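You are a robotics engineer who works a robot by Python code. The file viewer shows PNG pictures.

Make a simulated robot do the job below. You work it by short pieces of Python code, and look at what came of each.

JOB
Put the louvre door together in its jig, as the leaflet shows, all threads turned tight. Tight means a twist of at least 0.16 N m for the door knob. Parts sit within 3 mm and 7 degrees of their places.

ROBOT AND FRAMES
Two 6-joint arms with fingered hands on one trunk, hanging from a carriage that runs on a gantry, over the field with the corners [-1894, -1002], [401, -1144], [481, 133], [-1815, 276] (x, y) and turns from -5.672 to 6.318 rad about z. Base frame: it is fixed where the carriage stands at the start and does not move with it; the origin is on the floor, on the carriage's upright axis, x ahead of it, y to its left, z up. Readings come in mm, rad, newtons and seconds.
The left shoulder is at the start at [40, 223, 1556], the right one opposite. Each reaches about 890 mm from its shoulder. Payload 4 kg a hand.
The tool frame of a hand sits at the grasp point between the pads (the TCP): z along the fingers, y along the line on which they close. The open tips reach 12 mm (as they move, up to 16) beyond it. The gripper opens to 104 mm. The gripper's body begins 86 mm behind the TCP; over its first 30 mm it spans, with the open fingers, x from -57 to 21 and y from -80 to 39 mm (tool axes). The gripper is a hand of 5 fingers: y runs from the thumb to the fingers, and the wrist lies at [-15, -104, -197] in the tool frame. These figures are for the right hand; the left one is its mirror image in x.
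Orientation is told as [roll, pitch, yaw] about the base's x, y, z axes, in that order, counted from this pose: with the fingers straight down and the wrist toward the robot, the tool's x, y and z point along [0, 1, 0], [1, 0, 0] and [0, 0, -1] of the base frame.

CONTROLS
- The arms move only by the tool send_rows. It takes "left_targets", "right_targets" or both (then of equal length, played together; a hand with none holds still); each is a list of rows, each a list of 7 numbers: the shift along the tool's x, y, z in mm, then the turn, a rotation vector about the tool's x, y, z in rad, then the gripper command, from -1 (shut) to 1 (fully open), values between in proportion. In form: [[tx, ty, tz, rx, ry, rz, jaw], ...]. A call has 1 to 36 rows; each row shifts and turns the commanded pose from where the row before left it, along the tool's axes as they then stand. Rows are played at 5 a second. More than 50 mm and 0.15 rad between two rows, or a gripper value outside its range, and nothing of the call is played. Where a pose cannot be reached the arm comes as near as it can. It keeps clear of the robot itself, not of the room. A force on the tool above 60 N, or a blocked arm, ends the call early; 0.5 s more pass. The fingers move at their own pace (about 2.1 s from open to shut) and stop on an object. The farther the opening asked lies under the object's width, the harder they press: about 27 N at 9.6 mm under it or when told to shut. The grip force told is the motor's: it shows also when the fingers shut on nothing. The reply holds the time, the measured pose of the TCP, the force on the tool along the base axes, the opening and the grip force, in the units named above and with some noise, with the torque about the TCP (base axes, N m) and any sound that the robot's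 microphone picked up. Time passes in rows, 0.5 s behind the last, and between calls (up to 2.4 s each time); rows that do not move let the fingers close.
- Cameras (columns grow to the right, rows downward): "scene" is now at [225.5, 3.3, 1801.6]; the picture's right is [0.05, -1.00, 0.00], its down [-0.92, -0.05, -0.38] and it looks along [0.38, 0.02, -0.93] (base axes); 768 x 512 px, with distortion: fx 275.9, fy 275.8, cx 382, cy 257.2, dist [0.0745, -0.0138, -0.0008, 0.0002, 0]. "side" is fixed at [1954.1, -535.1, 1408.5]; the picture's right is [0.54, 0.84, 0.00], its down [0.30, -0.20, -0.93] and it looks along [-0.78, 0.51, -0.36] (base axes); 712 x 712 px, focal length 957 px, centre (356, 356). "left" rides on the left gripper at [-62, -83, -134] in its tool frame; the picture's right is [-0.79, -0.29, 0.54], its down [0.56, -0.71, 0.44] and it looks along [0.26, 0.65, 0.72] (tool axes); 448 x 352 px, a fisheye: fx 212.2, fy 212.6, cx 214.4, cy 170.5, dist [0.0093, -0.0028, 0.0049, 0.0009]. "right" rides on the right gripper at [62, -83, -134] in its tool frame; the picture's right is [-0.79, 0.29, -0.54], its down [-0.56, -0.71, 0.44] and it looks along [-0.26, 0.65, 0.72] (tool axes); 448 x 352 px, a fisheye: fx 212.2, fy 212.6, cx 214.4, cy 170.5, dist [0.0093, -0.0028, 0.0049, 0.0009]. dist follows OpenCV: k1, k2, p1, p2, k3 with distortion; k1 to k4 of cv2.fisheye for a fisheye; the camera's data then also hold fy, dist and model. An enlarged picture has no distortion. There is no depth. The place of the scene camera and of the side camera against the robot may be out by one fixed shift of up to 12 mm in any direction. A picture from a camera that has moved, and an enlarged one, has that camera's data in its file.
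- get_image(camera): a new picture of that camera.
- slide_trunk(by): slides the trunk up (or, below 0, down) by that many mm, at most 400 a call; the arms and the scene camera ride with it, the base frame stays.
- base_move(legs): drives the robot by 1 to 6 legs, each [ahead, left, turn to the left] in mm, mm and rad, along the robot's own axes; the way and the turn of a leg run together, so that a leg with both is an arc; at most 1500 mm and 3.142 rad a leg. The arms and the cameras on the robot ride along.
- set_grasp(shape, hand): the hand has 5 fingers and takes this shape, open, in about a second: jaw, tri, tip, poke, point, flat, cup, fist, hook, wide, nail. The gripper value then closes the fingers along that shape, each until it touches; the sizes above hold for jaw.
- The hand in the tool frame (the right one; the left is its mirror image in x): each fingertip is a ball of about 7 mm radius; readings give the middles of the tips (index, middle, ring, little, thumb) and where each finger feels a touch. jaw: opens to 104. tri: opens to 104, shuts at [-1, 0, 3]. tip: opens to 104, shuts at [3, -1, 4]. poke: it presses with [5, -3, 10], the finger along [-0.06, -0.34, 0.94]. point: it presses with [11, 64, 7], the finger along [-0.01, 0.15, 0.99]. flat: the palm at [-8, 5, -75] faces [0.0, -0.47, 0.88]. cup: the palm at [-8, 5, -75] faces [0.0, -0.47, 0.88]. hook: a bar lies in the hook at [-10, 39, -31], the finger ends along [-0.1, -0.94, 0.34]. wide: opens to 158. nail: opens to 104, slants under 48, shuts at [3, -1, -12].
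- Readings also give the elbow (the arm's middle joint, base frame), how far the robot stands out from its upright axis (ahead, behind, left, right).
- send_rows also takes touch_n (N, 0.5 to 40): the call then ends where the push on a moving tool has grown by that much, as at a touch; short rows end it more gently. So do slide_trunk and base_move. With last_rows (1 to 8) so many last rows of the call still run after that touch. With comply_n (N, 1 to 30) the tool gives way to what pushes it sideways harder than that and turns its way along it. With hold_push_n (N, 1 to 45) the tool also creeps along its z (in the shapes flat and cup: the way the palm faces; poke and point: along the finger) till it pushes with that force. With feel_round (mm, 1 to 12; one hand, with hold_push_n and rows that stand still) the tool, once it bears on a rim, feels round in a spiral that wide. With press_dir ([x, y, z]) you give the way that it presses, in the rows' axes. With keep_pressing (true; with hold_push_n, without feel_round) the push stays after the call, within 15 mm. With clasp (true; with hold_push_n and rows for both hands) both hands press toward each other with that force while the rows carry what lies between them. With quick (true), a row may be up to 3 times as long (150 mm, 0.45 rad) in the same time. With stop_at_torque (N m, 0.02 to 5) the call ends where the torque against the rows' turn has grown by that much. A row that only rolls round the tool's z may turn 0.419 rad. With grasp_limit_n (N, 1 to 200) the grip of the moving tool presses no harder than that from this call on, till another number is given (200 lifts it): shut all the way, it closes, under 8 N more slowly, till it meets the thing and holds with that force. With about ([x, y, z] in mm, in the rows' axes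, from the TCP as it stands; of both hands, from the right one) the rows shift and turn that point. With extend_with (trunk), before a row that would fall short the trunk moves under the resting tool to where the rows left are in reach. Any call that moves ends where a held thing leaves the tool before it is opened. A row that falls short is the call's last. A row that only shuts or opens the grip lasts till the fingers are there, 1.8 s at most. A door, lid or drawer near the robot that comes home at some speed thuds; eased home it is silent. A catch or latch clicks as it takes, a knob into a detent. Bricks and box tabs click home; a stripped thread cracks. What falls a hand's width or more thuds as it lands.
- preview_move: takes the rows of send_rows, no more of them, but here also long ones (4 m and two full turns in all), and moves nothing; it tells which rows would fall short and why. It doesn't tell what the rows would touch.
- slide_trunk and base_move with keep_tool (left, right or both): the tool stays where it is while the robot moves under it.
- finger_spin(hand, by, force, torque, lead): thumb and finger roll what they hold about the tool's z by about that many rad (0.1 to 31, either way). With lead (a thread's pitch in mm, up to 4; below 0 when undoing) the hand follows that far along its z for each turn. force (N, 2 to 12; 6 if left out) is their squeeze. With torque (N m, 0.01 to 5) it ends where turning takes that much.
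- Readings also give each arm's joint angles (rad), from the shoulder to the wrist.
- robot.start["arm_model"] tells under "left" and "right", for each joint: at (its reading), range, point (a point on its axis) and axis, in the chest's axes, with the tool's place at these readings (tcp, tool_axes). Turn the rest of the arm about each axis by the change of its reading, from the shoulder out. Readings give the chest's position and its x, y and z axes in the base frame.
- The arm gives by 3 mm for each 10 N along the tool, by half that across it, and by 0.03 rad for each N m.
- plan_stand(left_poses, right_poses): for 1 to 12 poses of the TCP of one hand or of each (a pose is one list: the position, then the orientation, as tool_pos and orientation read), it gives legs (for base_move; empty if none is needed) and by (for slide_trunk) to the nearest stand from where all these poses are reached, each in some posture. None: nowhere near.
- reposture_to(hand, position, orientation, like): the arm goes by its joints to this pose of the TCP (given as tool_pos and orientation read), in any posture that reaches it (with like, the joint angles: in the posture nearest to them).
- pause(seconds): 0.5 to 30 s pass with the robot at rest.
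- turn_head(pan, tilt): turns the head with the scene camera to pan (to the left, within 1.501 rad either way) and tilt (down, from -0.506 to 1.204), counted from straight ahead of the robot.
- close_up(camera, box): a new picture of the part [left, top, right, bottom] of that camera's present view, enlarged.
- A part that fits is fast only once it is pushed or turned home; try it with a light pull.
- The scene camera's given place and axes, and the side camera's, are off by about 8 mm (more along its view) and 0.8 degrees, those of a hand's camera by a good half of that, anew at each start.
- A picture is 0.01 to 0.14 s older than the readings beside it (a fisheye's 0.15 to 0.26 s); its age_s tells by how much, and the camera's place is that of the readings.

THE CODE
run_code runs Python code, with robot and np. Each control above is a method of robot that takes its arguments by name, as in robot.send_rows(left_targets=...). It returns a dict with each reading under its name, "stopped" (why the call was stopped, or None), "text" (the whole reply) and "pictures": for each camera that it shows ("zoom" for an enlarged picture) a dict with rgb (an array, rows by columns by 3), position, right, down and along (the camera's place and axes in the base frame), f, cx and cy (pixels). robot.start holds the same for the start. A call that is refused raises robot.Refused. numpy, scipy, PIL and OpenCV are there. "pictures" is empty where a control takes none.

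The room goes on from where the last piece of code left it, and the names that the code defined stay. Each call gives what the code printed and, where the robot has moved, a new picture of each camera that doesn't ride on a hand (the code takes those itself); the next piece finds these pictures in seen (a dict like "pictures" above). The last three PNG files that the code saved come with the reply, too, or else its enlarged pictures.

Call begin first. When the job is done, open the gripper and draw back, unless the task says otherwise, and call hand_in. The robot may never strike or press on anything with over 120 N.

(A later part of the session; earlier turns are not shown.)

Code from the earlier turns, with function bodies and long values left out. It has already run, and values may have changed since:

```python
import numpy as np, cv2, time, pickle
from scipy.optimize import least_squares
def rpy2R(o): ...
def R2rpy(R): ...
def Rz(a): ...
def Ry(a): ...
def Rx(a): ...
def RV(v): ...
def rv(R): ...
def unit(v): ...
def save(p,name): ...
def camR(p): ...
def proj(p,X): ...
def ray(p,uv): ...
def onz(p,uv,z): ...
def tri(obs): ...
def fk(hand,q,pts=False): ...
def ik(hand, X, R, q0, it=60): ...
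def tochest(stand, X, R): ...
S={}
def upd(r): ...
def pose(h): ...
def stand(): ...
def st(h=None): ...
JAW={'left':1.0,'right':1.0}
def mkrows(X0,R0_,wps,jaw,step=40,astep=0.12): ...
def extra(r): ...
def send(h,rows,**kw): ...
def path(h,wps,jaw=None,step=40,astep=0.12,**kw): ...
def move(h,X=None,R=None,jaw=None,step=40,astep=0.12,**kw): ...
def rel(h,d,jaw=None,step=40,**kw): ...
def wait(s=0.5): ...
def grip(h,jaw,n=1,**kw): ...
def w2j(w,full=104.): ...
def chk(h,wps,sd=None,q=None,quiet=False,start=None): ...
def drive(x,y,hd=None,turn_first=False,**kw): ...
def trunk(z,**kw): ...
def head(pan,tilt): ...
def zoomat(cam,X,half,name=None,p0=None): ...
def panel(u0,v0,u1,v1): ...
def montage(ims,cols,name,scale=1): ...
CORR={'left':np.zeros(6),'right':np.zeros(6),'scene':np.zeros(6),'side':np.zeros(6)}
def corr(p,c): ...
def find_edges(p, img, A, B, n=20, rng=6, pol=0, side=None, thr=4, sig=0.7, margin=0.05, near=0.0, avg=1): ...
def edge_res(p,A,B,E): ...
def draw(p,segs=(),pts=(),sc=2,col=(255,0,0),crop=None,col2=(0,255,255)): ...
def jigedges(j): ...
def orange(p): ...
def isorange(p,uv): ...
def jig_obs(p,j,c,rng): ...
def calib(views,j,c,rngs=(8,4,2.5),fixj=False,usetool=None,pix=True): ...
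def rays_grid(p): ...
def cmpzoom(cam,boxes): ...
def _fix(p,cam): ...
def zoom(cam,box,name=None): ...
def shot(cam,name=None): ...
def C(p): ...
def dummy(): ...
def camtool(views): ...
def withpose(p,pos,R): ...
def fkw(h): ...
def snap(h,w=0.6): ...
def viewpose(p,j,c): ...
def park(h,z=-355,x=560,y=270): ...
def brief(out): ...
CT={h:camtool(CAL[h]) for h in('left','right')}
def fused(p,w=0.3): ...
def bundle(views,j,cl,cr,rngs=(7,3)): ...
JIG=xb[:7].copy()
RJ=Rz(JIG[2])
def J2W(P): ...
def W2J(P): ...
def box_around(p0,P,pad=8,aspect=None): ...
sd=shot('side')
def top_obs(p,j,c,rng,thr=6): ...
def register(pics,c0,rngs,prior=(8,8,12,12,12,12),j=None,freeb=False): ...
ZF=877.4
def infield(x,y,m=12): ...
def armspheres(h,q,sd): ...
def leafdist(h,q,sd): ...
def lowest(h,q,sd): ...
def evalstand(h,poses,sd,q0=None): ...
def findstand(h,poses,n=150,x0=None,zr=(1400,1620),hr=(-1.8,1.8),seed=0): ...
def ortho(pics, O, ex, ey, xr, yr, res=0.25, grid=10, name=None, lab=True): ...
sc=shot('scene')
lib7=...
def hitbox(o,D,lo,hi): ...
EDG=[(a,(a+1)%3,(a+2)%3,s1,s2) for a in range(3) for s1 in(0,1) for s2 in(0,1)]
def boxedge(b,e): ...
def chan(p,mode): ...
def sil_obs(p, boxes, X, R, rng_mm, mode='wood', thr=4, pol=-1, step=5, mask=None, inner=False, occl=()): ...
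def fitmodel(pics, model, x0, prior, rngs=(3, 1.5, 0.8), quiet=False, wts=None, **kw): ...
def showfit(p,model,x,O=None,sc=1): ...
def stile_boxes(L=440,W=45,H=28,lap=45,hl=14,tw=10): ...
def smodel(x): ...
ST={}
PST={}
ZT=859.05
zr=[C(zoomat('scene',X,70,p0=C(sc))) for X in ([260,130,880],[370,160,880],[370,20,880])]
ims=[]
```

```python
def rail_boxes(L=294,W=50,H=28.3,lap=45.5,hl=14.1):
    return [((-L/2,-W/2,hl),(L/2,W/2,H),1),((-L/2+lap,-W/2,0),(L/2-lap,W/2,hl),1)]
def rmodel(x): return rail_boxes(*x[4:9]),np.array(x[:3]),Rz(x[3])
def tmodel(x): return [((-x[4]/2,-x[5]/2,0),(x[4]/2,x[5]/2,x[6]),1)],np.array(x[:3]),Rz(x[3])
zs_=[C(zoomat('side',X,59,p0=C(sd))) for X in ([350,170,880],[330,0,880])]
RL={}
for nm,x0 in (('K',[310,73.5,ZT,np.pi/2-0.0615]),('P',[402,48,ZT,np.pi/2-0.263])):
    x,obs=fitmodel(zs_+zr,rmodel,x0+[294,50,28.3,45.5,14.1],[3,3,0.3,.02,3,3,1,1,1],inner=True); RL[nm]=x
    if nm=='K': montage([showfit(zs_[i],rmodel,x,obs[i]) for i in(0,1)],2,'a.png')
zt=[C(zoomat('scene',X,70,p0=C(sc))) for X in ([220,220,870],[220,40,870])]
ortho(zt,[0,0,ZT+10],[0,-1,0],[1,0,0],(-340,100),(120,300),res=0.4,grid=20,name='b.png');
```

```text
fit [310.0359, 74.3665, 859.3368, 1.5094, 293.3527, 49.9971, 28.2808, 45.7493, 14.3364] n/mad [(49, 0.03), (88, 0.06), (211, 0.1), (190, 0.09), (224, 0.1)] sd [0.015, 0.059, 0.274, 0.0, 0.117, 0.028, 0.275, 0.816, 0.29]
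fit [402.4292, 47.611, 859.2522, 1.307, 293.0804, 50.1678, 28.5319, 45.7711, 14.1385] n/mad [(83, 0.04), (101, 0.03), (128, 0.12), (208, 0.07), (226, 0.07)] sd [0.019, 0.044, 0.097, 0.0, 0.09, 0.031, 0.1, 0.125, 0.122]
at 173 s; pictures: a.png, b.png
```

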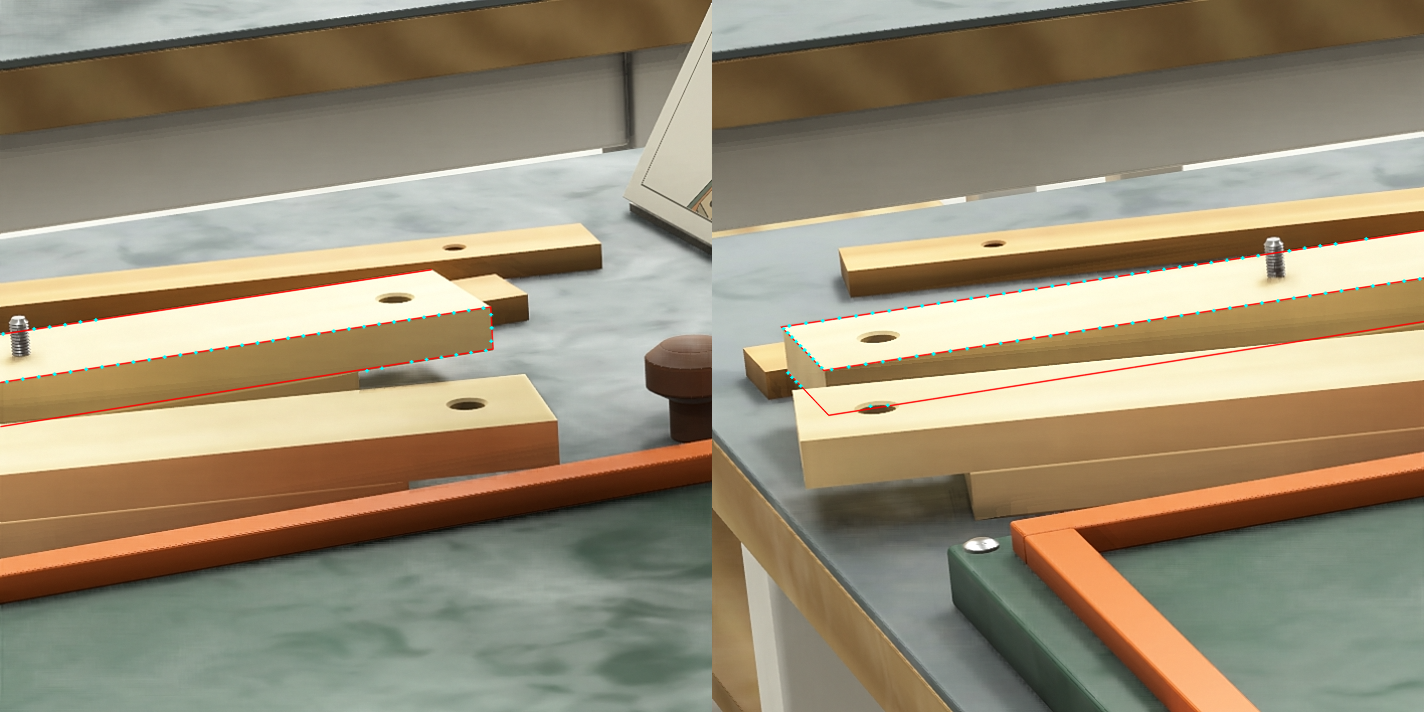

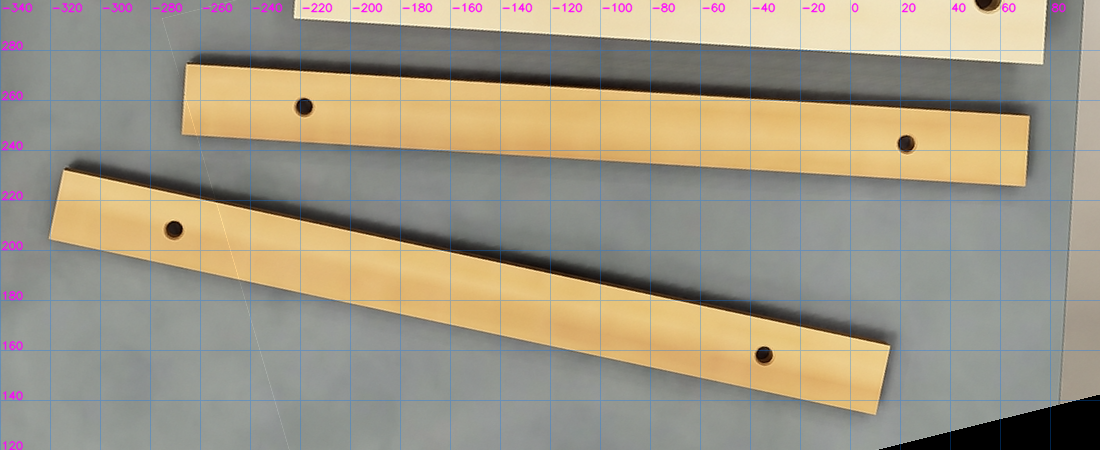

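```python
for w in (80,60,45,28,14,5,0):
    grip('right',w2j(w),n=3); print(w,S['right_width'],S['right_fingertips'])
pc=shot('right'); zc=zoomat('side',pose('right')[0]+[0,0,40],70)
grip('right',w2j(70),n=3)
montage([pc,cv2.resize(zc['rgb'],(352,352),interpolation=cv2.INTER_AREA)],2,'a.png')
xa=ST['A']; PA=(np.array([xa[0],xa[1],ZT+26]),rpy2R([0,0,xa[3]+np.pi/2]))
QA=(J2W([0,-124,ZF+26]),rpy2R([0,0,JIG[2]+np.pi/2]))
up=lambda P,d:(P[0]+[0,0,d],P[1])
sA=findstand('right',[PA,up(PA,120)],zr=(1520,1620))
sA2=findstand('right',[QA,up(QA,100)],zr=(1520,1620))
```

```text
80 81.6 [[9.2, 47.1, 4.6], [-9.9, 47.6, 3.6], [-30.1, 46.9, -0.2], [-52.1, 46.3, -14.3], [-0.4, -47.1, 3.3]]
60 61.1 [[8.8, 37.6, 3.7], [-9.8, 36.5, 4.1], [-28.5, 37.4, 0.0], [-51.2, 38.0, -12.0], [-0.1, -38.0, 2.6]]
45 44.9 [[8.0, 28.7, 3.9], [-10.3, 29.8, 2.9], [-28.4, 30.3, 0.5], [-49.3, 31.7, -11.7], [0.1, -29.8, 2.9]]
28 30.5 [[7.4, 21.1, 4.4], [-10.0, 21.2, 4.6], [-27.8, 21.2, -0.1], [-48.4, 21.4, -11.6], [-0.3, -22.3, 1.9]]
14 14.3 [[7.4, 14.0, 4.1], [-9.8, 14.4, 3.3], [-27.5, 13.6, 0.1], [-45.8, 14.4, -12.6], [0.5, -14.6, 3.2]]
5 4.4 [[6.3, 9.9, 4.2], [-10.0, 11.1, 4.6], [-27.3, 9.1, -0.5], [-45.3, 10.2, -11.8], [-0.1, -10.5, 3.2]]
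0 0.2 [[6.4, 5.2, 3.2], [-10.3, 3.8, 4.6], [-26.6, 3.7, -0.2], [-43.3, 5.4, -12.1], [-1.1, 0.0, 1.2]]
stand [ 443.73  -21.62    1.23 1520.  ] score 0.51
    [ 0.05  0.26  0.    1.29  0.43 -0.71 -0.26]
    [-0.04  0.37  0.    1.73  0.4  -1.03 -0.05]
stand [ 229.47 -359.38    1.28 1520.  ] score 0.58
    [-0.09  0.35  0.    1.48  0.57 -0.78 -0.36]
    [-0.17  0.48  0.    1.82  0.55 -0.99 -0.13]
at 186 s; pictures: scene, side, a.png
```

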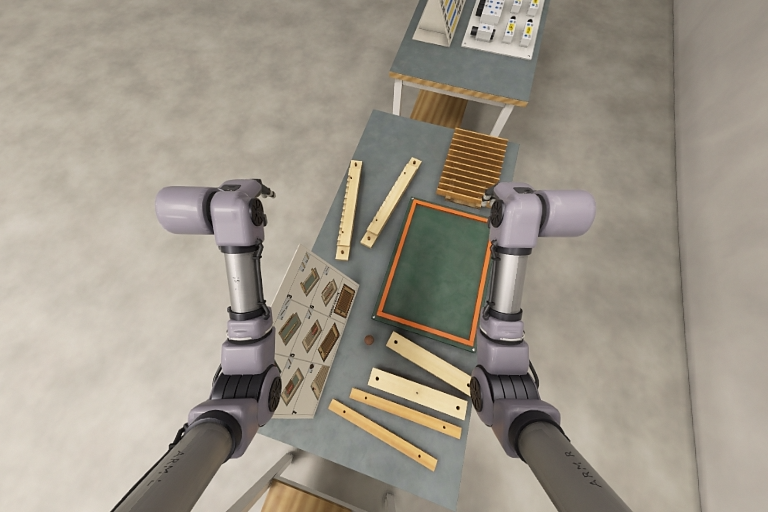

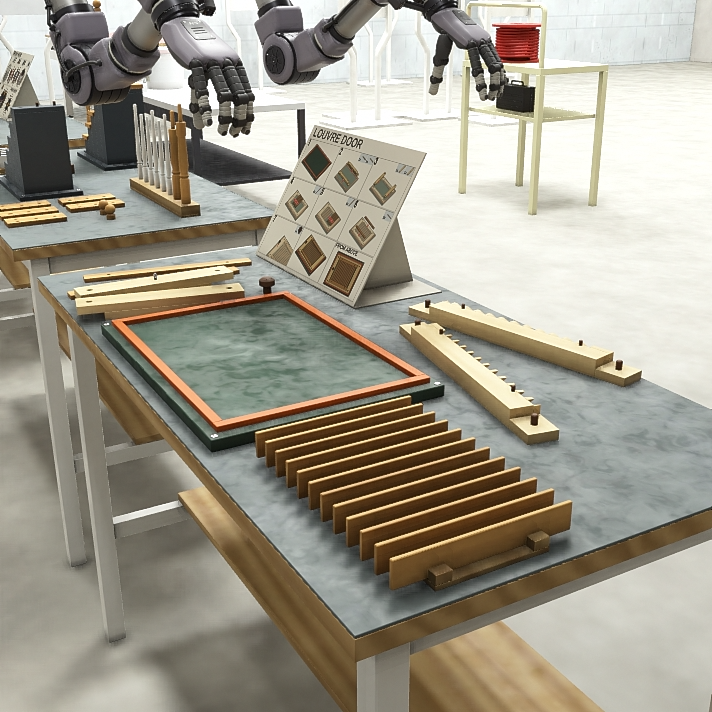

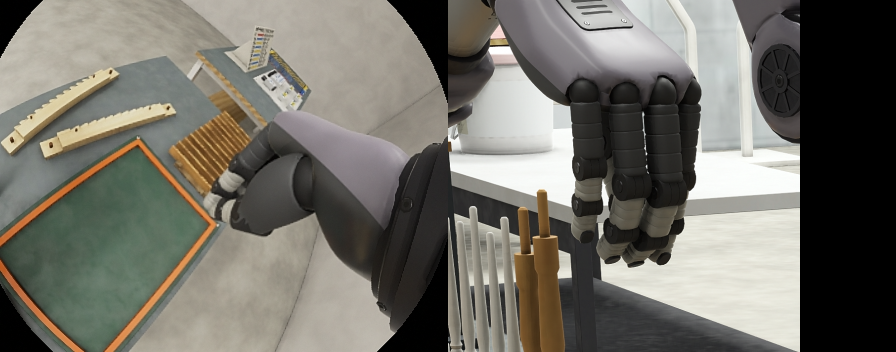

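```python
lib8=r'''
def gostand(sd,safe=1600):
    if S['chest position'][2]<safe-5: trunk(safe)
    s=stand()
    drive(sd[0],sd[1],sd[2])
    s=stand()
    if np.hypot(s[0]-sd[0],s[1]-sd[1])>25 or abs(s[2]-sd[2])>0.06: drive(sd[0],sd[1],sd[2])
    trunk(sd[3])
def est(h):
    # fused tool pose from the reading and the hand camera's given pose
    p=shot(h); X,R=pose(h); Rp=camR(corr(p,np.zeros(6)))@CT[h][1].T
    U,_,Vt=np.linalg.svd(Rp); Rp=U@Vt
    Rm=R@RV(0.5*rv(R.T@Rp)); Xp=p['position']-Rm@CT[h][0]
    return 0.7*Xp+0.3*X,Rm
def go(h,X,R,jaw=None,step=40,astep=0.12,via=(),**kw):
    X0,R0_=est(h)
    r=send(h,mkrows(X0,R0_,list(via)+[(X,R)],JAW[h] if jaw is None else jaw,step,astep),**kw)
    if r['stopped'] or 'reach' in r['text']: print('  >',extra(r))
    return r
def servo(h,X,R,tol=0.6,atol=0.003,n=3,**kw):
    for i in range(n):
        X0,R0_=est(h); e=np.array(X)-X0; a=rv(R0_.T@R)
        if np.linalg.norm(e)<tol and np.linalg.norm(a)<atol: break
        r=send(h,mkrows(X0,R0_,[(X,R)],JAW[h],20,0.1),**kw)
        if r['stopped']: print('  >',extra(r)); break
    X0,R0_=est(h); print('  servo err',np.round(np.array(X)-X0,1),np.round(rv(R@R0_.T)*1000,1))
def drow(h,d,w=(0,0,0),n=1,jaw=None,about=None):
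    # rows for a shift d and a turn w given in base axes (about a base point)
    X,R=pose(h); Rw=RV(w); X1=X+np.array(d,float) if about is None else about+Rw@(X-about)+np.array(d,float)
    return mkrows(X,R,[(X1,Rw@R)],JAW[h] if jaw is None else jaw,max(np.linalg.norm(X1-X)/n,1e-3),max(np.linalg.norm(w)/n,1e-5))
def F(h): return np.array(S.get(h+'_mean force',S[h+'_wrist_force']))
def force(h,t=0.6):
    wait(t); return np.array(S[h+'_mean force']),np.array(S[h+'_ft_torque'])
def hshot(h,w=0.5):
    return C(fused(snap(h,w)))
def hzoom(h,X,half,p=None):
    p=hshot(h,0) if p is None else p
    z=zoomat(h,X,half,p0=p); return withpose(z,p['position'],camR(p))
'''
open('lib8.py','w').write(lib8); exec(lib8)
PA=(np.array([xa[0],xa[1],ZT+23]),rpy2R([0,0,xa[3]+np.pi/2]))
sA=np.array([445,0,1.2,1550.]); print(evalstand('right',[PA,up(PA,120)],sA))
gostand(sA)
ok,out=chk('right',[up(PA,200),up(PA,50)])
go('right',*up(PA,50),via=[up(PA,200)],jaw=w2j(72)); servo('right',*up(PA,50)); st()
p=hshot('right'); save(showfit(p,smodel,ST['A'],sc=2),'a.png')
```

```text
(np.float64(0.42933466230798795), [array([ 0.07 ,  0.235,  0.   ,  1.168,  0.48 , -0.629, -0.372]), array([-0.052,  0.33 ,  0.   ,  1.657,  0.406, -0.959, -0.126])])
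  trunk >  [ 132.2    146.4      0.246 1598.2  ] 
  drive >  [ 441.4     -2.5      1.188 1598.6  ] 
  trunk >  [ 444.1     -3.2      1.188 1549.8  ] 
  q [-0.03  0.4   0.    1.87  0.42 -1.17 -0.03] err 0.0 marg 0.46 dq 0.10 elbow [ 796.  -80. 1232.]
  q [ 0.02  0.25  0.    1.38  0.42 -0.78 -0.27] err 0.0 marg 0.66 dq 0.12 elbow [ 760.  -46. 1218.]
  servo err [-2.2 -0.  -1.4] [-0.1 -0.4 -0.9]
left pos [398.7, 618.5, 1194.9] ori [0.0, 0.0, 1.194] F [-0.4, 0.5, 1.0] T [-0.01, 0.04, 0.04] w 104.0 g 0.1 q [ 0.35  0.    0.    1.84  0.   -1.55  0.  ]
right pos [961.1, 301.4, 932.7] ori [0.0, 0.001, 1.333] F [0.4, -0.4, -0.2] T [0.0, -0.01, 0.02] w 70.5 g 0.0 q [ 0.02  0.26  0.    1.38  0.43 -0.78 -0.27]
at 197 s; pictures: scene, side, a.png
```

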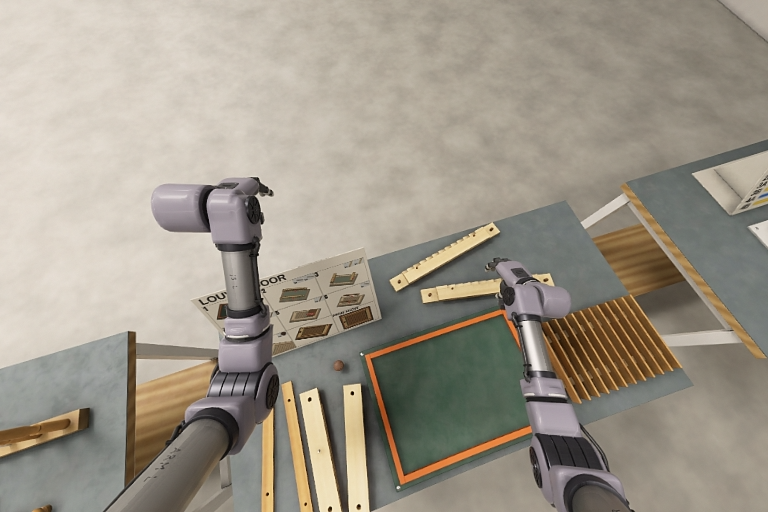

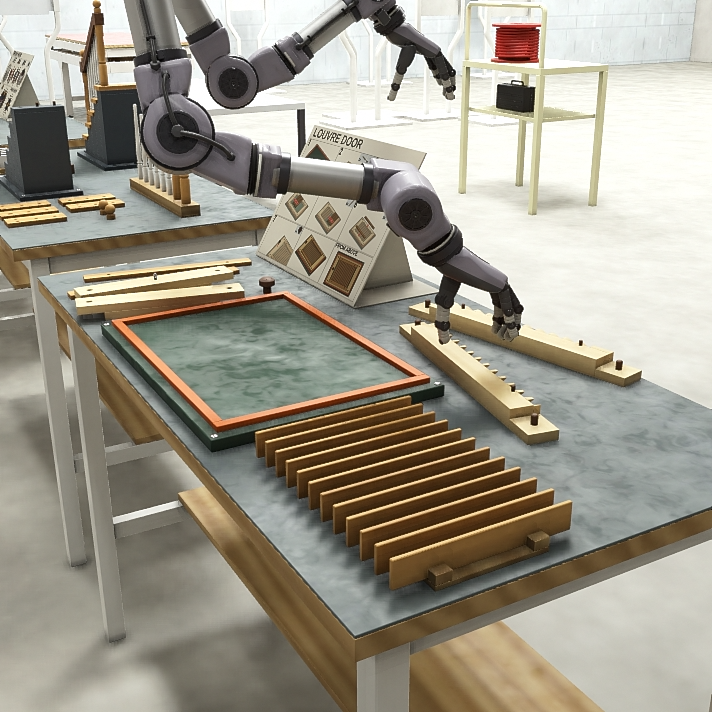

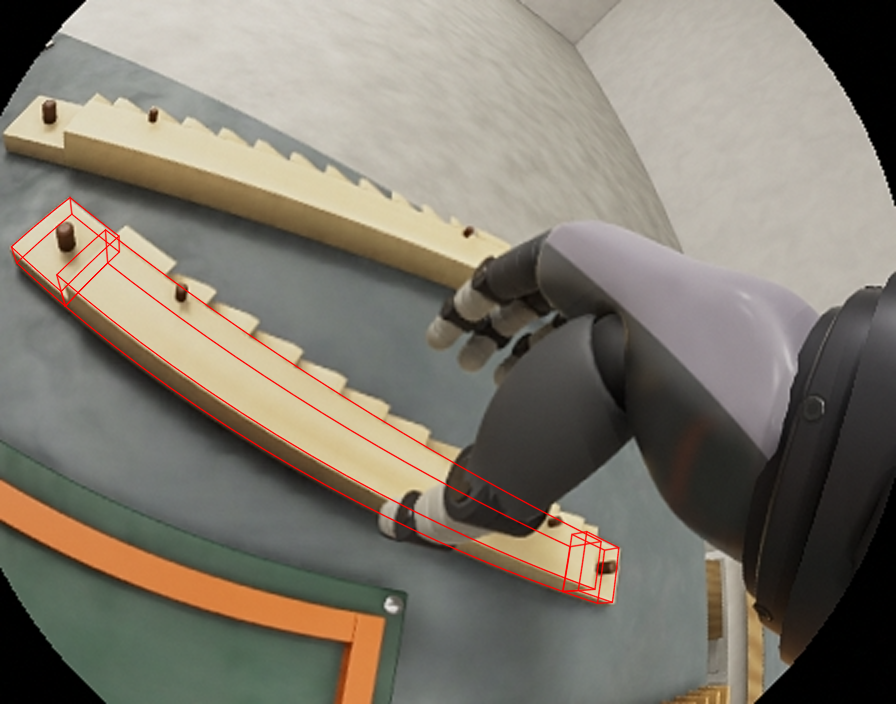

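```python
def fkworld(h,q=None,sd=None):
    sd=stand() if sd is None else sd
    X,R=fk(h,S[h+'_joint angles'] if q is None else q); A=Rz(sd[2])
    return A@X+[sd[0],sd[1],sd[3]],A@R
pref=hshot('right')
def vis_shift(h,model,x0,pref):
    p=shot(h); p=withpose(p,pref['position'],camR(pref))
    m=lambda d:model(np.r_[x0[:3]+d,x0[3:]])
    d,_=fitmodel([p],m,np.zeros(3),[5,5,5],rngs=(4,2),quiet=True); return -d
v0=vis_shift('right',smodel,ST['A'],pref); f0=fkworld('right')[0]; cum=np.zeros(3)
for d in [[-1,0,0]]*5+[[1,0,0]]*6+[[0,0,-1]]*4+[[0,0,1]]*4:
    send('right',drow('right',np.array(d)*0.7)); cum+=np.array(d)*0.7
    print(np.round(cum,1),np.round(vis_shift('right',smodel,ST['A'],pref)-v0,1),np.round(fkworld('right')[0]-f0,1),np.round(pose('right')[0]-f0,1))
dummy()
```

```text
[-0.7  0.   0. ] [-0.1  0.   0. ] [-2.   1.   0.1] [-2.5  2.9  0. ]
[-1.4  0.   0. ] [-1.1  0.4 -0.1] [-2.8  1.9  0.7] [-3.8  4.7  0.1]
[-2.1  0.   0. ] [-1.9  0.6 -0.1] [-2.7  1.9  0.7] [-3.8  4.7  0.1]
[-2.8  0.   0. ] [-2.   0.7 -0. ] [-2.8  1.9  0.6] [-5.6  3.5 -0.6]
[-3.5  0.   0. ] [-2.8  1.  -0.2] [-4.7  1.8 -1.2] [-5.5  3.4 -1.6]
[-2.8  0.   0. ] [-3.8  1.4 -1.2] [-2.7  1.4 -0.6] [-4.6  3.7 -1.2]
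[-2.1  0.   0. ] [-2.8  1.  -1.2] [-1.8  1.7 -0.4] [-3.4  3.3 -2.4]
[-1.4  0.   0. ] [-1.9  0.7 -1.2] [-1.8  1.8 -0.4] [-3.4  3.3 -2.3]
[-0.7  0.   0. ] [-0.8  0.4 -1.2] [-0.8  2.3 -0.7] [-2.2  4.2 -1.7]
[0. 0. 0.] [-0.2  1.3 -1.1] [-0.8  2.3 -0.7] [-2.2  3.9 -1.8]
[0.7 0.  0. ] [-0.2  1.1 -1.2] [ 0.2  1.2 -1.2] [-1.4  2.9  0.2]
[ 0.7  0.  -0.7] [ 0.8  0.8 -1.2] [ 0.4  1.8 -1.5] [-0.5  4.3 -1.5]
[ 0.7  0.  -1.4] [ 0.8  0.9 -2.1] [ 0.4  1.8 -1.5] [-0.5  4.4 -1.4]
[ 0.7  0.  -2.1] [ 0.7  0.9 -2.1] [ 0.4  1.8 -1.5] [-0.6  4.4 -1.4]
[ 0.7  0.  -2.8] [ 0.6  0.8 -3.4] [ 0.4  2.2 -3. ] [-2.   3.5 -2.7]
[ 0.7  0.  -2.1] [ 0.7  0.8 -3.8] [ 0.7  1.5 -2.1] [-0.7  3.  -2.9]
[ 0.7  0.  -1.4] [ 0.7  0.8 -2.8] [ 0.3  1.1 -1.5] [-0.3  4.3 -2.1]
[ 0.7  0.  -0.7] [ 0.7  0.7 -1.8] [ 0.3  1.1 -1.5] [-0.3  4.2 -2.2]
[0.7 0.  0. ] [ 0.6  0.8 -1.8] [ 0.   1.5 -0.7] [-0.9  3.3 -0.3]
at 205 s; pictures: scene, side, a.png
```

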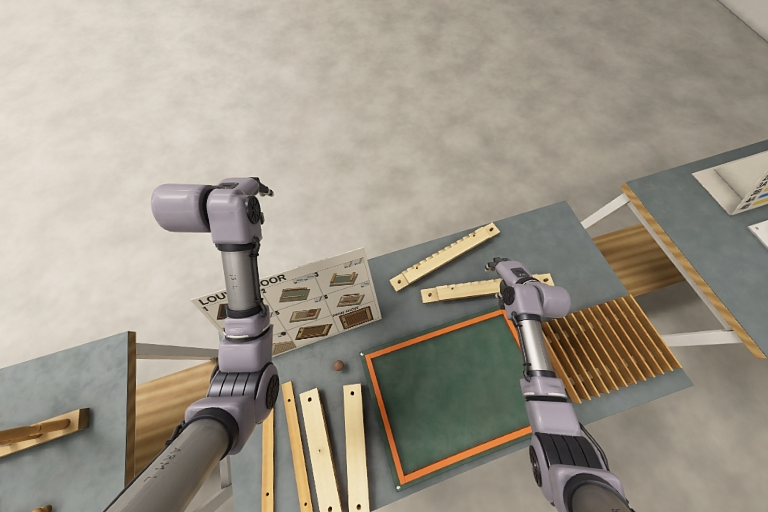

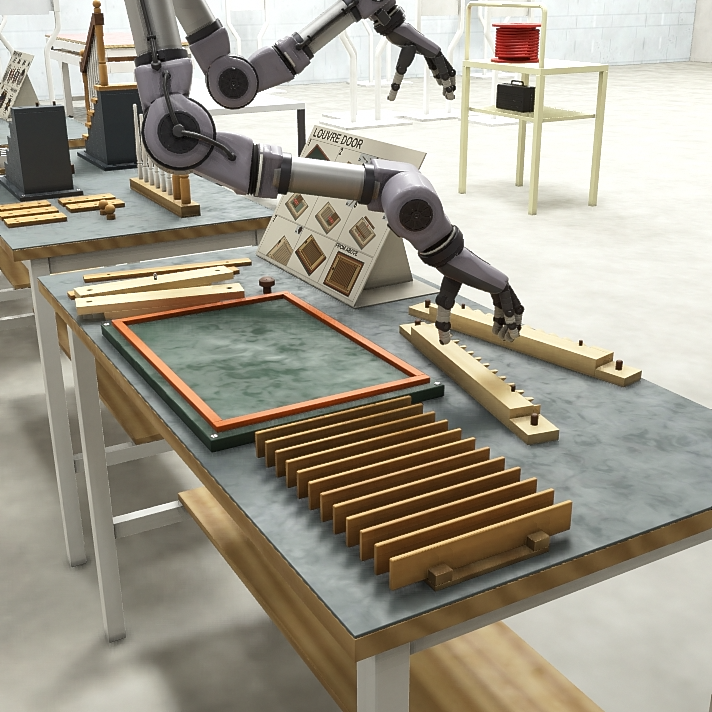

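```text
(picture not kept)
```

```python
wait(); r=go('right',*PA,step=10,touch_n=5); wait(); print(est('right')[0]-PA[0]); st('right')
grip('right',w2j(52),n=2); r=grip('right',-1,n=6); print(extra(r)); st('right'); print(S['right_fingertips'])
print(force('right'))
send('right',drow('right',[0,0,25],n=5)); print(force('right')); st('right'); print(r['text'][-600:])
p=hshot('right'); save(draw(p,sc=2),'a.png')
zoomat('side',pose('right')[0],70,'b.png',p0=C(sd));
```

```text
[ 0.152  2.093 -0.047]
right pos [958.8, 303.5, 882.4] ori [0.0, 0.001, 1.333] F [0.3, -0.5, 0.4] T [0.01, -0.02, -0.04] w 70.5 g 0.1 q [ 0.09  0.23  0.    1.15  0.48 -0.63 -0.39]
left_mean force: [-0.02, -0.05, -0.18] | right_mean force: [-0.23, -0.05, 0.54] | right_touch: [[6.3, 18.3, 5.5], [-10.0, 19.1, 4.4], [-27.6, 18.6, 0.3], [-47.8, 18.9, -6.2], [-0.7, -26.1, 2.8]] | right joints allow a turn about the tool's z of: [1.92, -0.873]
right pos [958.6, 302.9, 883.9] ori [0.0, -0.004, 1.333] F [-0.5, 0.0, 1.4] T [0.11, -0.01, 0.11] w 32.4 g 27.2 q [ 0.09  0.23  0.    1.15  0.48 -0.63 -0.39]
[[7.8, 23.9, 4.5], [-10.6, 24.2, 3.7], [-28.0, 23.8, 0.1], [-46.7, 20.0, -12.8], [-1.0, -29.6, 3.0]]
(array([-0.6 ,  0.05,  1.92]), array([0.1 , 0.02, 0.07]))
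(array([-0.34,  0.15, -2.7 ]), array([-0.01, -0.01, -0.01]))
right pos [958.0, 301.7, 906.8] ori [0.001, 0.0, 1.332] F [-0.3, 1.0, -3.3] T [-0.01, -0.01, -0.01] w 31.8 g 27.4 q [ 0.05  0.24  0.    1.27  0.44 -0.71 -0.32]
 [-46.7, 20.0, -12.8], [-1.0, -29.6, 3.0]]
right_touch: [[6.3, 18.3, 5.5], [-10.0, 19.1, 4.4], [-27.6, 18.6, 0.3], [-47.8, 18.9, -6.2], [-0.7, -26.1, 2.8]]
right_joint angles: [0.093, 0.227, 0.0, 1.15, 0.483, -0.634, -0.391]
right_elbow: [759.0, -20.2, 1218.5]
right joints allow a turn about the tool's z of: [1.92, -0.873]
trunk travel left (down, up): [-722.0, 78.0]
robot x, y, heading: [440.1, -1.7, 1.188]
stands out: [637.0, 94.0, 335.0, 440.0]
chest position: [444.1, -3.2, 1549.8]
chest axes: [[0.371, 0.9286, 0.0001], [-0.9286, 0.371, 0.0], [0.0, -0.0001, 1.0]]
head pan, tilt: [0.0, 1.197]
at 215 s; pictures: scene, side, a.png, b.png
```

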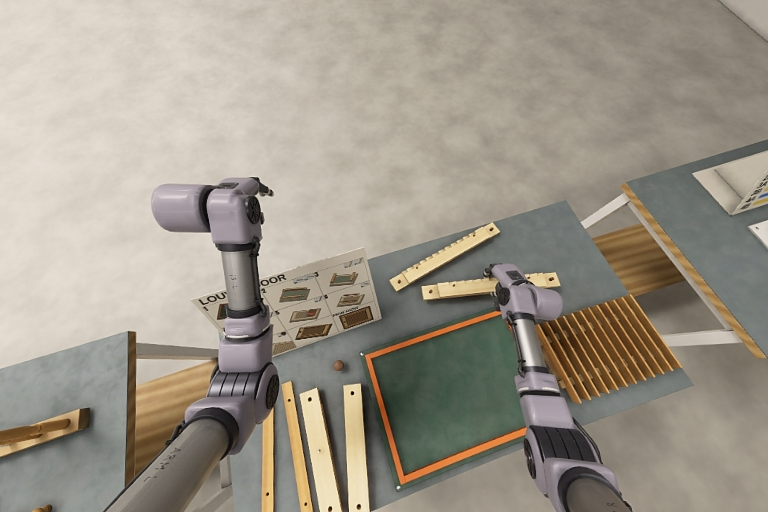

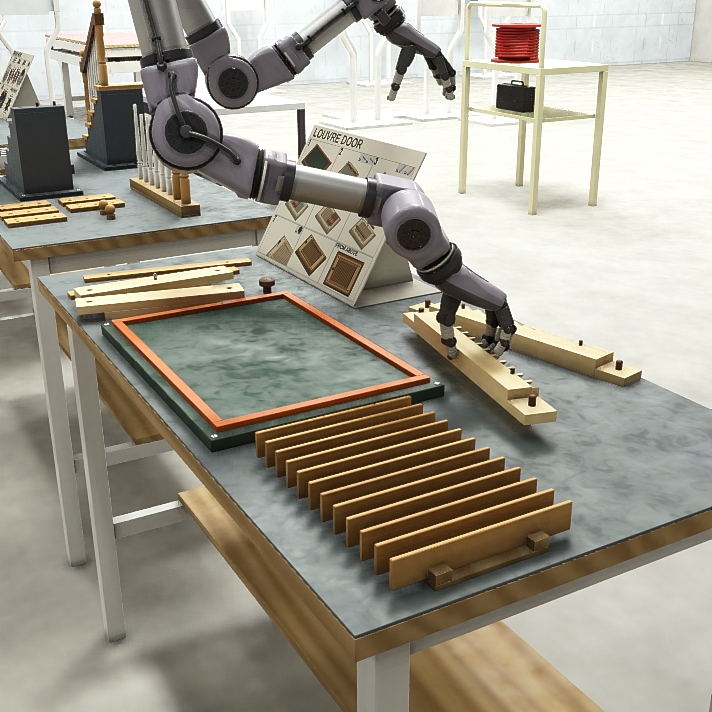

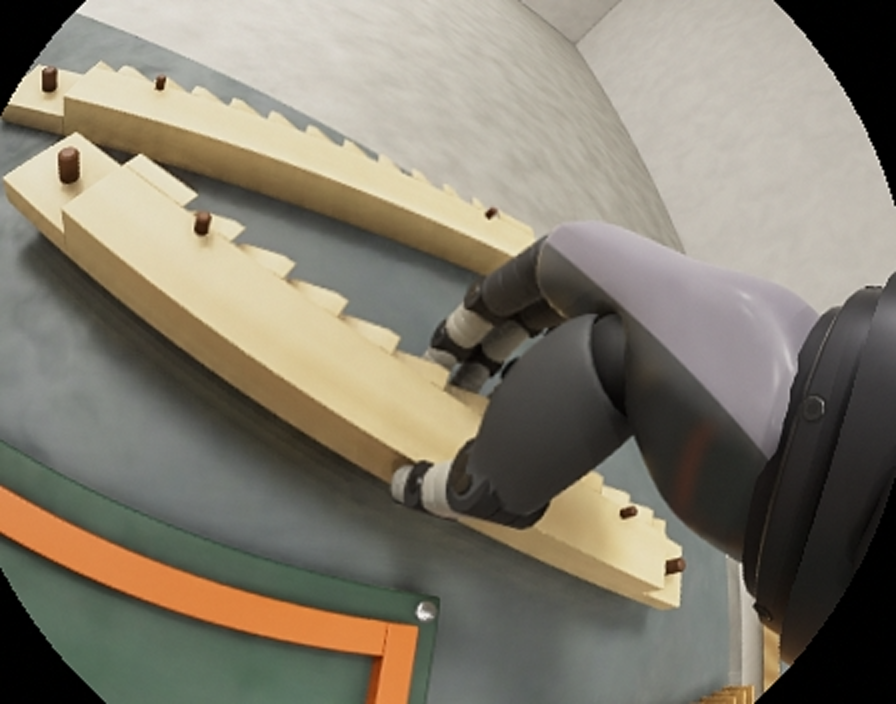

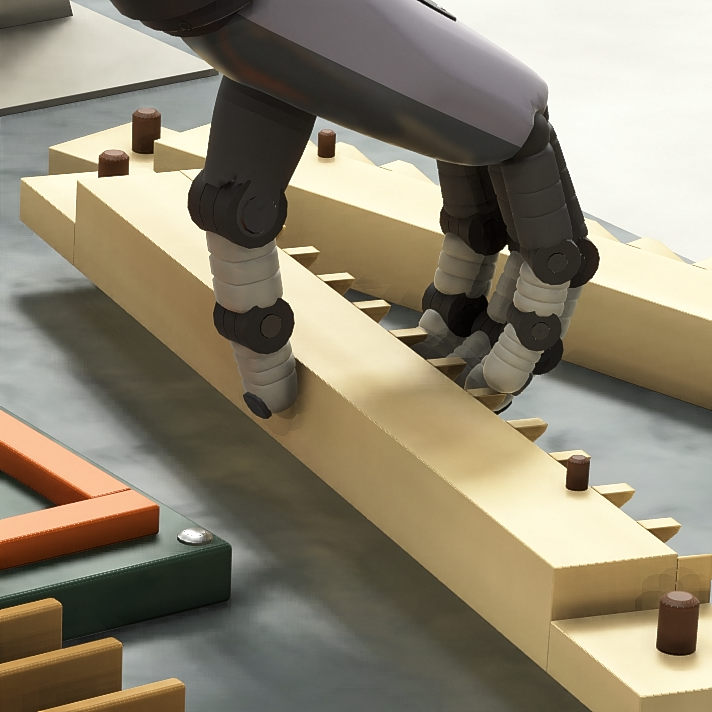

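```python
lib9=r'''
SB=stile_boxes(440.85,45.05,28.4,50.8,14.1)
RB=rail_boxes(293.1,50.1,28.4,45.7,14.2)
SD0=shot('side')
def scene_reg(quiet=True,zo=True):
    # per-stand correction of the scene camera against the jig's fence
    sc=shot('scene'); c=CORR['scene'].copy()
    zj=[zoomat('scene',J2W([a,b,885]),90,p0=C(sc)) for a,b in((130,0),(-130,0))]
    x=np.zeros(6)
    for rng in (6,3):
        obs=[top_obs(p,JIG2,c+x,rng) for p in zj]; ed=jigedges(JIG2)
        def res(x): 
            r=np.concatenate([edge_res(corr(p,c+x),ed[k][0],ed[k][1],E) for p,O in zip(zj,obs) for k,E in O if k<4]+[[]])/0.4
            return np.r_[np.sign(r)*np.sqrt(np.log1p(r*r))*0.5,x/[1,1,1,2,2,2]]
        x=least_squares(res,x).x
    if not quiet: print('scene reg',np.round(x,2),[(k,len(E)) for O in obs for k,E in O])
    return sc,c+x
JIG2=JIG.copy()
def fixed_views(pts,scene=True,side=True,half=64):
    P=[]
    if side: P+=[C(zoomat('side',X,59,p0=C(SD0))) for X in pts]
    if scene:
        sc,c=scene_reg(); P+=[corr(zoomat('scene',X,half,p0=corr(sc,c)),c) for X in pts]
    return P
def fit6(pics,boxes,X,R,sig=(4,0.02),rngs=(5,2.5,1.2,0.7),show=None,**kw):
    m=lambda d:(boxes,X+d[:3],RV(d[3:])@R)
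    pr=np.r_[np.ones(3)*sig[0],np.ones(3)*sig[1]]
    d,obs=fitmodel(pics,m,np.zeros(6),pr,rngs=rngs,**kw)
    if show is not None: montage([showfit(pics[i],m,d,obs[i]) for i in show],2,'a.png',0.8)
    return m(d)[1:]
def jrep(X,R,Rt=np.eye(3)): 
    print('  in jig',np.round(W2J(X)-[0,0,ZF],2),'rot mrad',np.round(rv(RJ.T@R@Rt.T)*1000,1))
def inhand(h,X,R):
    Xt,Rt=est(h); return Rt.T@(X-Xt),Rt.T@R
def held(h,G):
    Xt,Rt=est(h); return Xt+Rt@G[0],Rt@G[1]
def toolfor(G,X,R):
    Rt=R@G[1].T; return X-Rt@G[0],Rt
'''
open('lib9.py','w').write(lib9); exec(lib9)
Xt,Rt=est('right'); X0=np.array([xa[0],xa[1],Xt[2]-23]); Rr=Rz(xa[3])
pics=fixed_views([X0+Rr@[a,0,14] for a in(-150,150)])
X1,R1=fit6(pics,SB,X0,Rr,inner=True); G=inhand('right',X1,R1); print(G)
X2,R2=fit6([hshot('right')],SB,X1,R1,sig=(2,0.01),rngs=(2,1)); print(inhand('right',X2,R2))
rel('right',[0,0,110],step=20)
QA=toolfor(G,J2W([0,-124,ZF]),RJ); sA2=np.array([260,-420,1.33,1550.]); print(evalstand('right',[QA,up(QA,100)],sA2))
gostand(sA2)
go('right',*up(QA,30),via=[up(QA,120)],step=20); wait(); st('right')
X0,Rr=held('right',G)
pics=fixed_views([X0+Rr@[a,0,14] for a in(-170,170)])
X1,R1=fit6(pics,SB,X0,Rr,inner=True,show=(0,1,2,3)); jrep(X1,R1)
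```

```text
fit [-0.0769, -0.1701, -0.8231, -0.0356, -0.0092, -0.0274] n/mad [(120, 0.06), (124, 0.1), (135, 0.05), (74, 0.07)] sd [0.054, 0.034, 0.041, 0.001, 0.0, 0.0]
(array([-0.397, -1.482, 23.823]), array([[-0.999, -0.028,  0.018],
       [-0.028,  0.999,  0.032],
       [-0.019,  0.032, -0.999]]))
fit [0.5284, -1.75, 0.9287, 0.0079, -0.0017, -0.001] n/mad [(115, 0.04)] sd [0.493, 0.202, 0.139, 0.005, 0.002, 0.001]
(array([-1.359, -3.049, 22.862]), array([[-0.999, -0.029,  0.017],
       [-0.029,  0.999,  0.024],
       [-0.018,  0.024, -1.   ]]))
(0.47917858246558354, [array([ 0.042,  0.254,  0.   ,  1.266,  0.568, -0.686, -0.454]), array([-0.052,  0.336,  0.   ,  1.657,  0.492, -0.938, -0.223])])
  trunk > right_touch: [[7.0, 19.6, 4.1], [-9.8, 19.0, 4.1], [-27.6, 18.0, 1.2], [-46.4, 18.3, -5.8], [0.3, -25.2, 3.6]] [ 442.3     -2.1      1.188 1599.6  ] 
  drive > right_touch: [[6.8, 19.9, 4.3], [-9.9, 19.1, 4.6], [-28.5, 19.5, 1.5], -, [-0.1, -25.1, 2.7]] [ 261.3   -422.3      1.338 1599.7  ] 
  trunk > right_touch: [[7.4, 20.3, 3.6], [-10.1, 19.4, 3.9], [-27.8, 19.0, 0.6], -, [0.3, -24.4, 3.6]] [ 261.9   -423.5      1.338 1551.4  ] 
right pos [718.4, -51.5, 931.1] ori [0.019, -0.033, 1.536] F [-0.3, 0.5, -3.6] T [0.0, -0.01, 0.0] w 32.3 g 26.7 q [-0.    0.27  0.    1.4   0.51 -0.76 -0.36]
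fit [0.0461, -0.5446, -1.7334, -0.0009, -0.0055, -0.0102] n/mad [(95, 0.04), (131, 0.1), (133, 0.05), (65, 0.08)] sd [0.063, 0.033, 0.056, 0.001, 0.0, 0.0]
  in jig [  -2.51 -125.97   28.25] rot mrad [ -1.4  -4.9 -12. ]
at 225 s; pictures: scene, side, a.png
```

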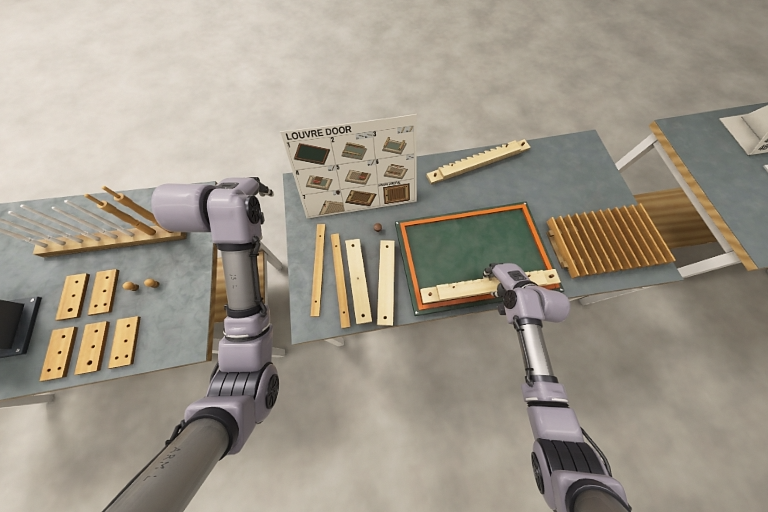

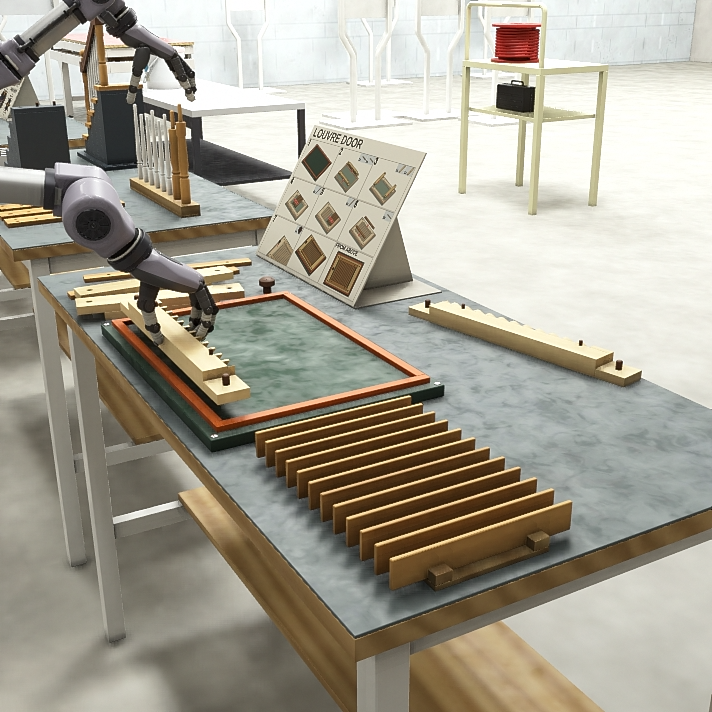

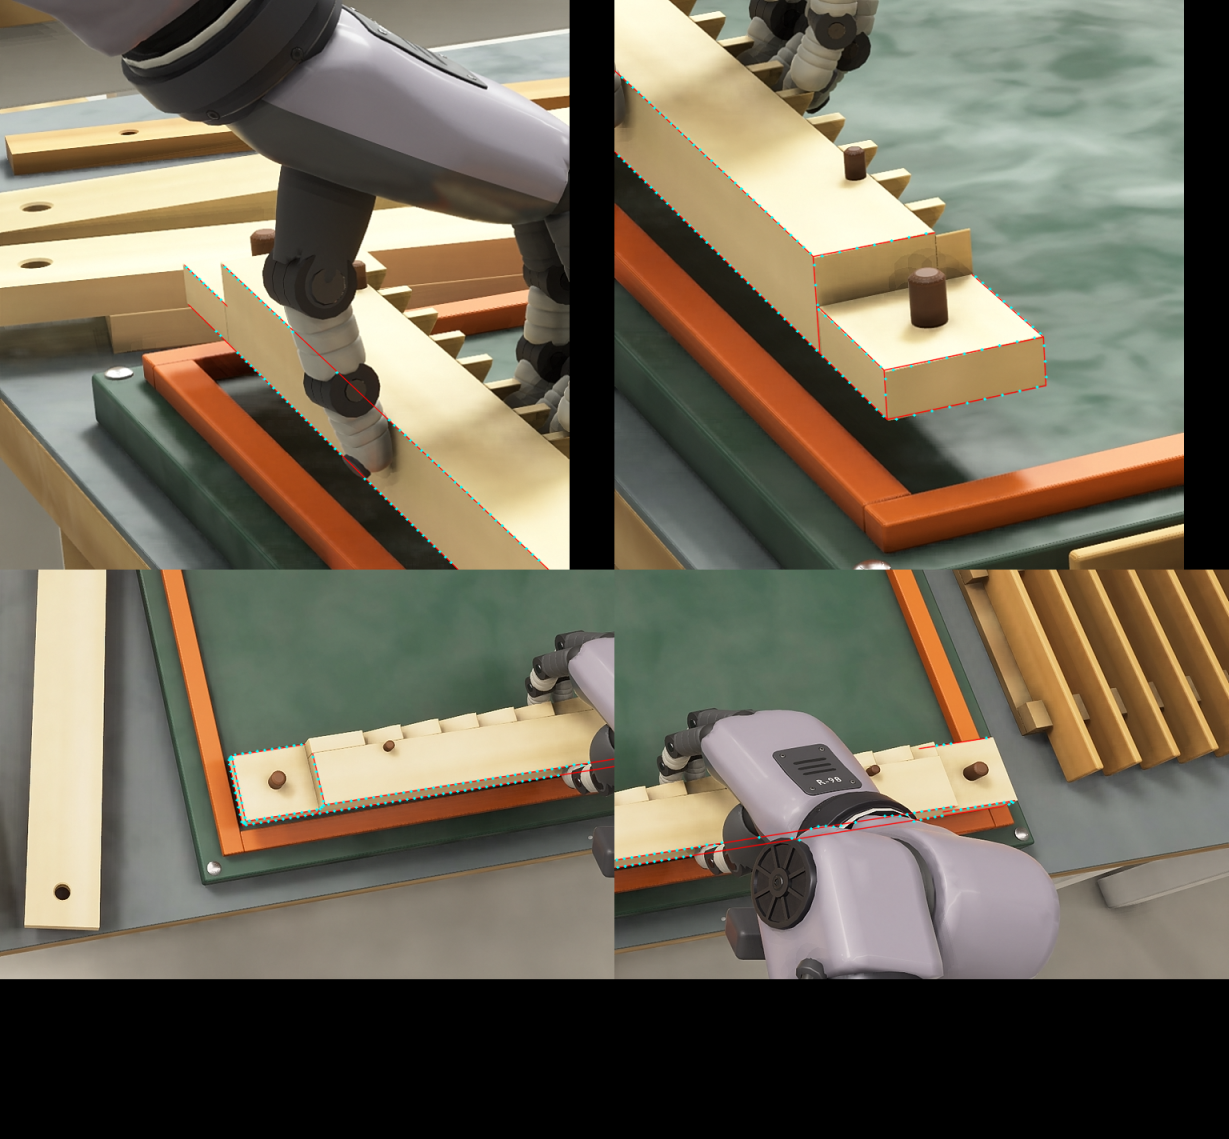

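```python
def correct(h,X,R,Xd,Rd,gain=1.0,step=6,**kw):
    d=(np.array(Xd)-X)*gain; w=rv(Rd@R.T)*gain
    n=int(max(1,np.ceil(np.linalg.norm(d)/step),np.ceil(np.linalg.norm(w)/0.05)))
    r=send(h,drow(h,d,w,n=n,about=X),**kw)
    if r['stopped']: print('  >',r['stopped'])
    return r
def vservo(h,boxes,X,R,Xd,Rd,ends,n=4,tol=(0.4,1.0,1.0),atol=(0.012,0.004,0.003),rep=np.eye(3),**kw):
    global G
    for i in range(n):
        G=inhand(h,X,R)
        correct(h,X,R,Xd,Rd,gain=1.0 if i<2 else 0.8); wait(0.5)
        X,R=held(h,G)
        pics=fixed_views([X+R@e for e in ends]); X,R=fit6(pics,boxes,X,R,inner=True,quiet=True,rngs=(3.5,1.5,0.7),**kw); jrep(X,R,rep)
        if (np.abs(RJ.T@(X-Xd))<tol).all() and (np.abs(RJ.T@rv(R@Rd.T))<atol).all(): break
    G=inhand(h,X,R); return X,R
EN=[[-170,0,14],[170,0,14]]
X1,R1=vservo('right',SB,X1,R1,J2W([0.2,-121,ZF+11.5]),RJ,EN); dummy()
```

```text
in jig [   1.19 -121.52   11.5 ] rot mrad [ 1.9 -4.1  5.2]
  in jig [   0.71 -120.7    11.42] rot mrad [ 4.   4.4 -3.7]
  in jig [   0.71 -120.73   11.43] rot mrad [ 3.6  4.4 -3.7]
  in jig [  -0.12 -120.73   11.19] rot mrad [-6.3 -2.4  4.8]
at 230 s; pictures: scene, side, a.png
```

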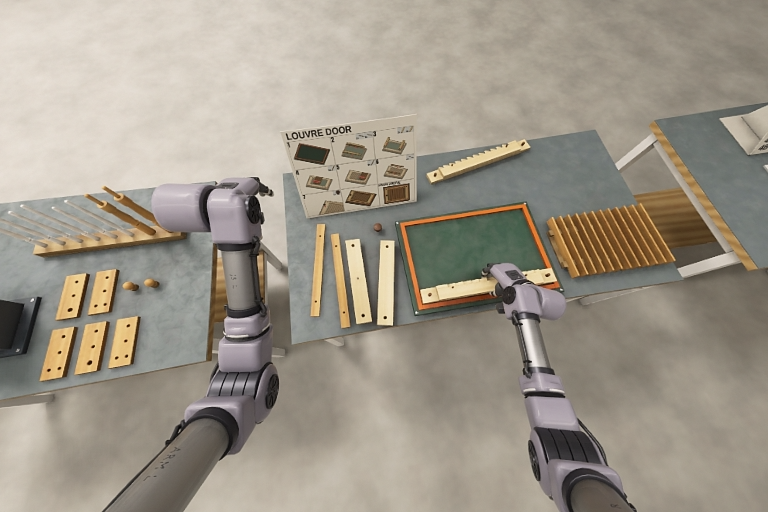

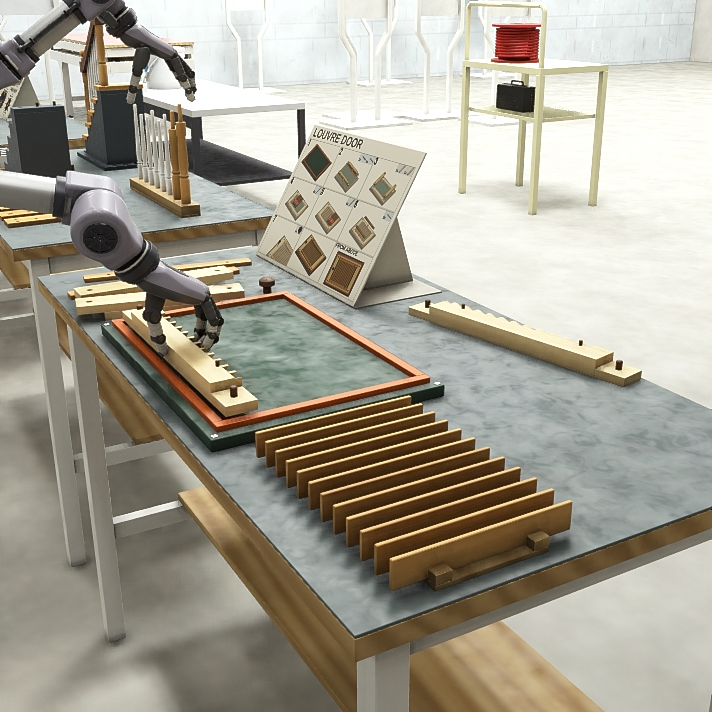

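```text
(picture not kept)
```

```python
def look(h,boxes,ends,rep=np.eye(3),show=None,**kw):
    global G
    wait(0.5); X,R=held(h,G)
    pics=fixed_views([X+R@e for e in ends]); X,R=fit6(pics,boxes,X,R,inner=True,quiet=True,rngs=(3.5,1.5,0.7),show=show,**kw); jrep(X,R,rep)
    print('  F',F(h),'T',S[h+'_ft_torque'],'n',fitmodel.n); G=inhand(h,X,R); return X,R
OJ3=np.array([JIG[0],JIG[1],ZF])
FENCE=(OJ3,RJ,[((-235.6,-161.3,0),(235.6,-147.3,8)),((-235.6,147.3,0),(235.6,161.3,8)),((-235.6,-161.3,0),(-221.3,161.3,8)),((221.5,-161.3,0),(235.6,161.3,8))])
r=send('right',drow('right',[0,0,-8],n=8),touch_n=3); print(r['stopped'])
X1,R1=look('right',SB,EN,occl=[FENCE]); dummy()
```

```text
None
  in jig [  -0.68 -120.41    3.74] rot mrad [-4.  -4.2  2.7]
  F [ 0.11 -0.04 -3.08] T [0.01, -0.01, -0.01] n 362
at 232 s; pictures: scene, side, a.png
```

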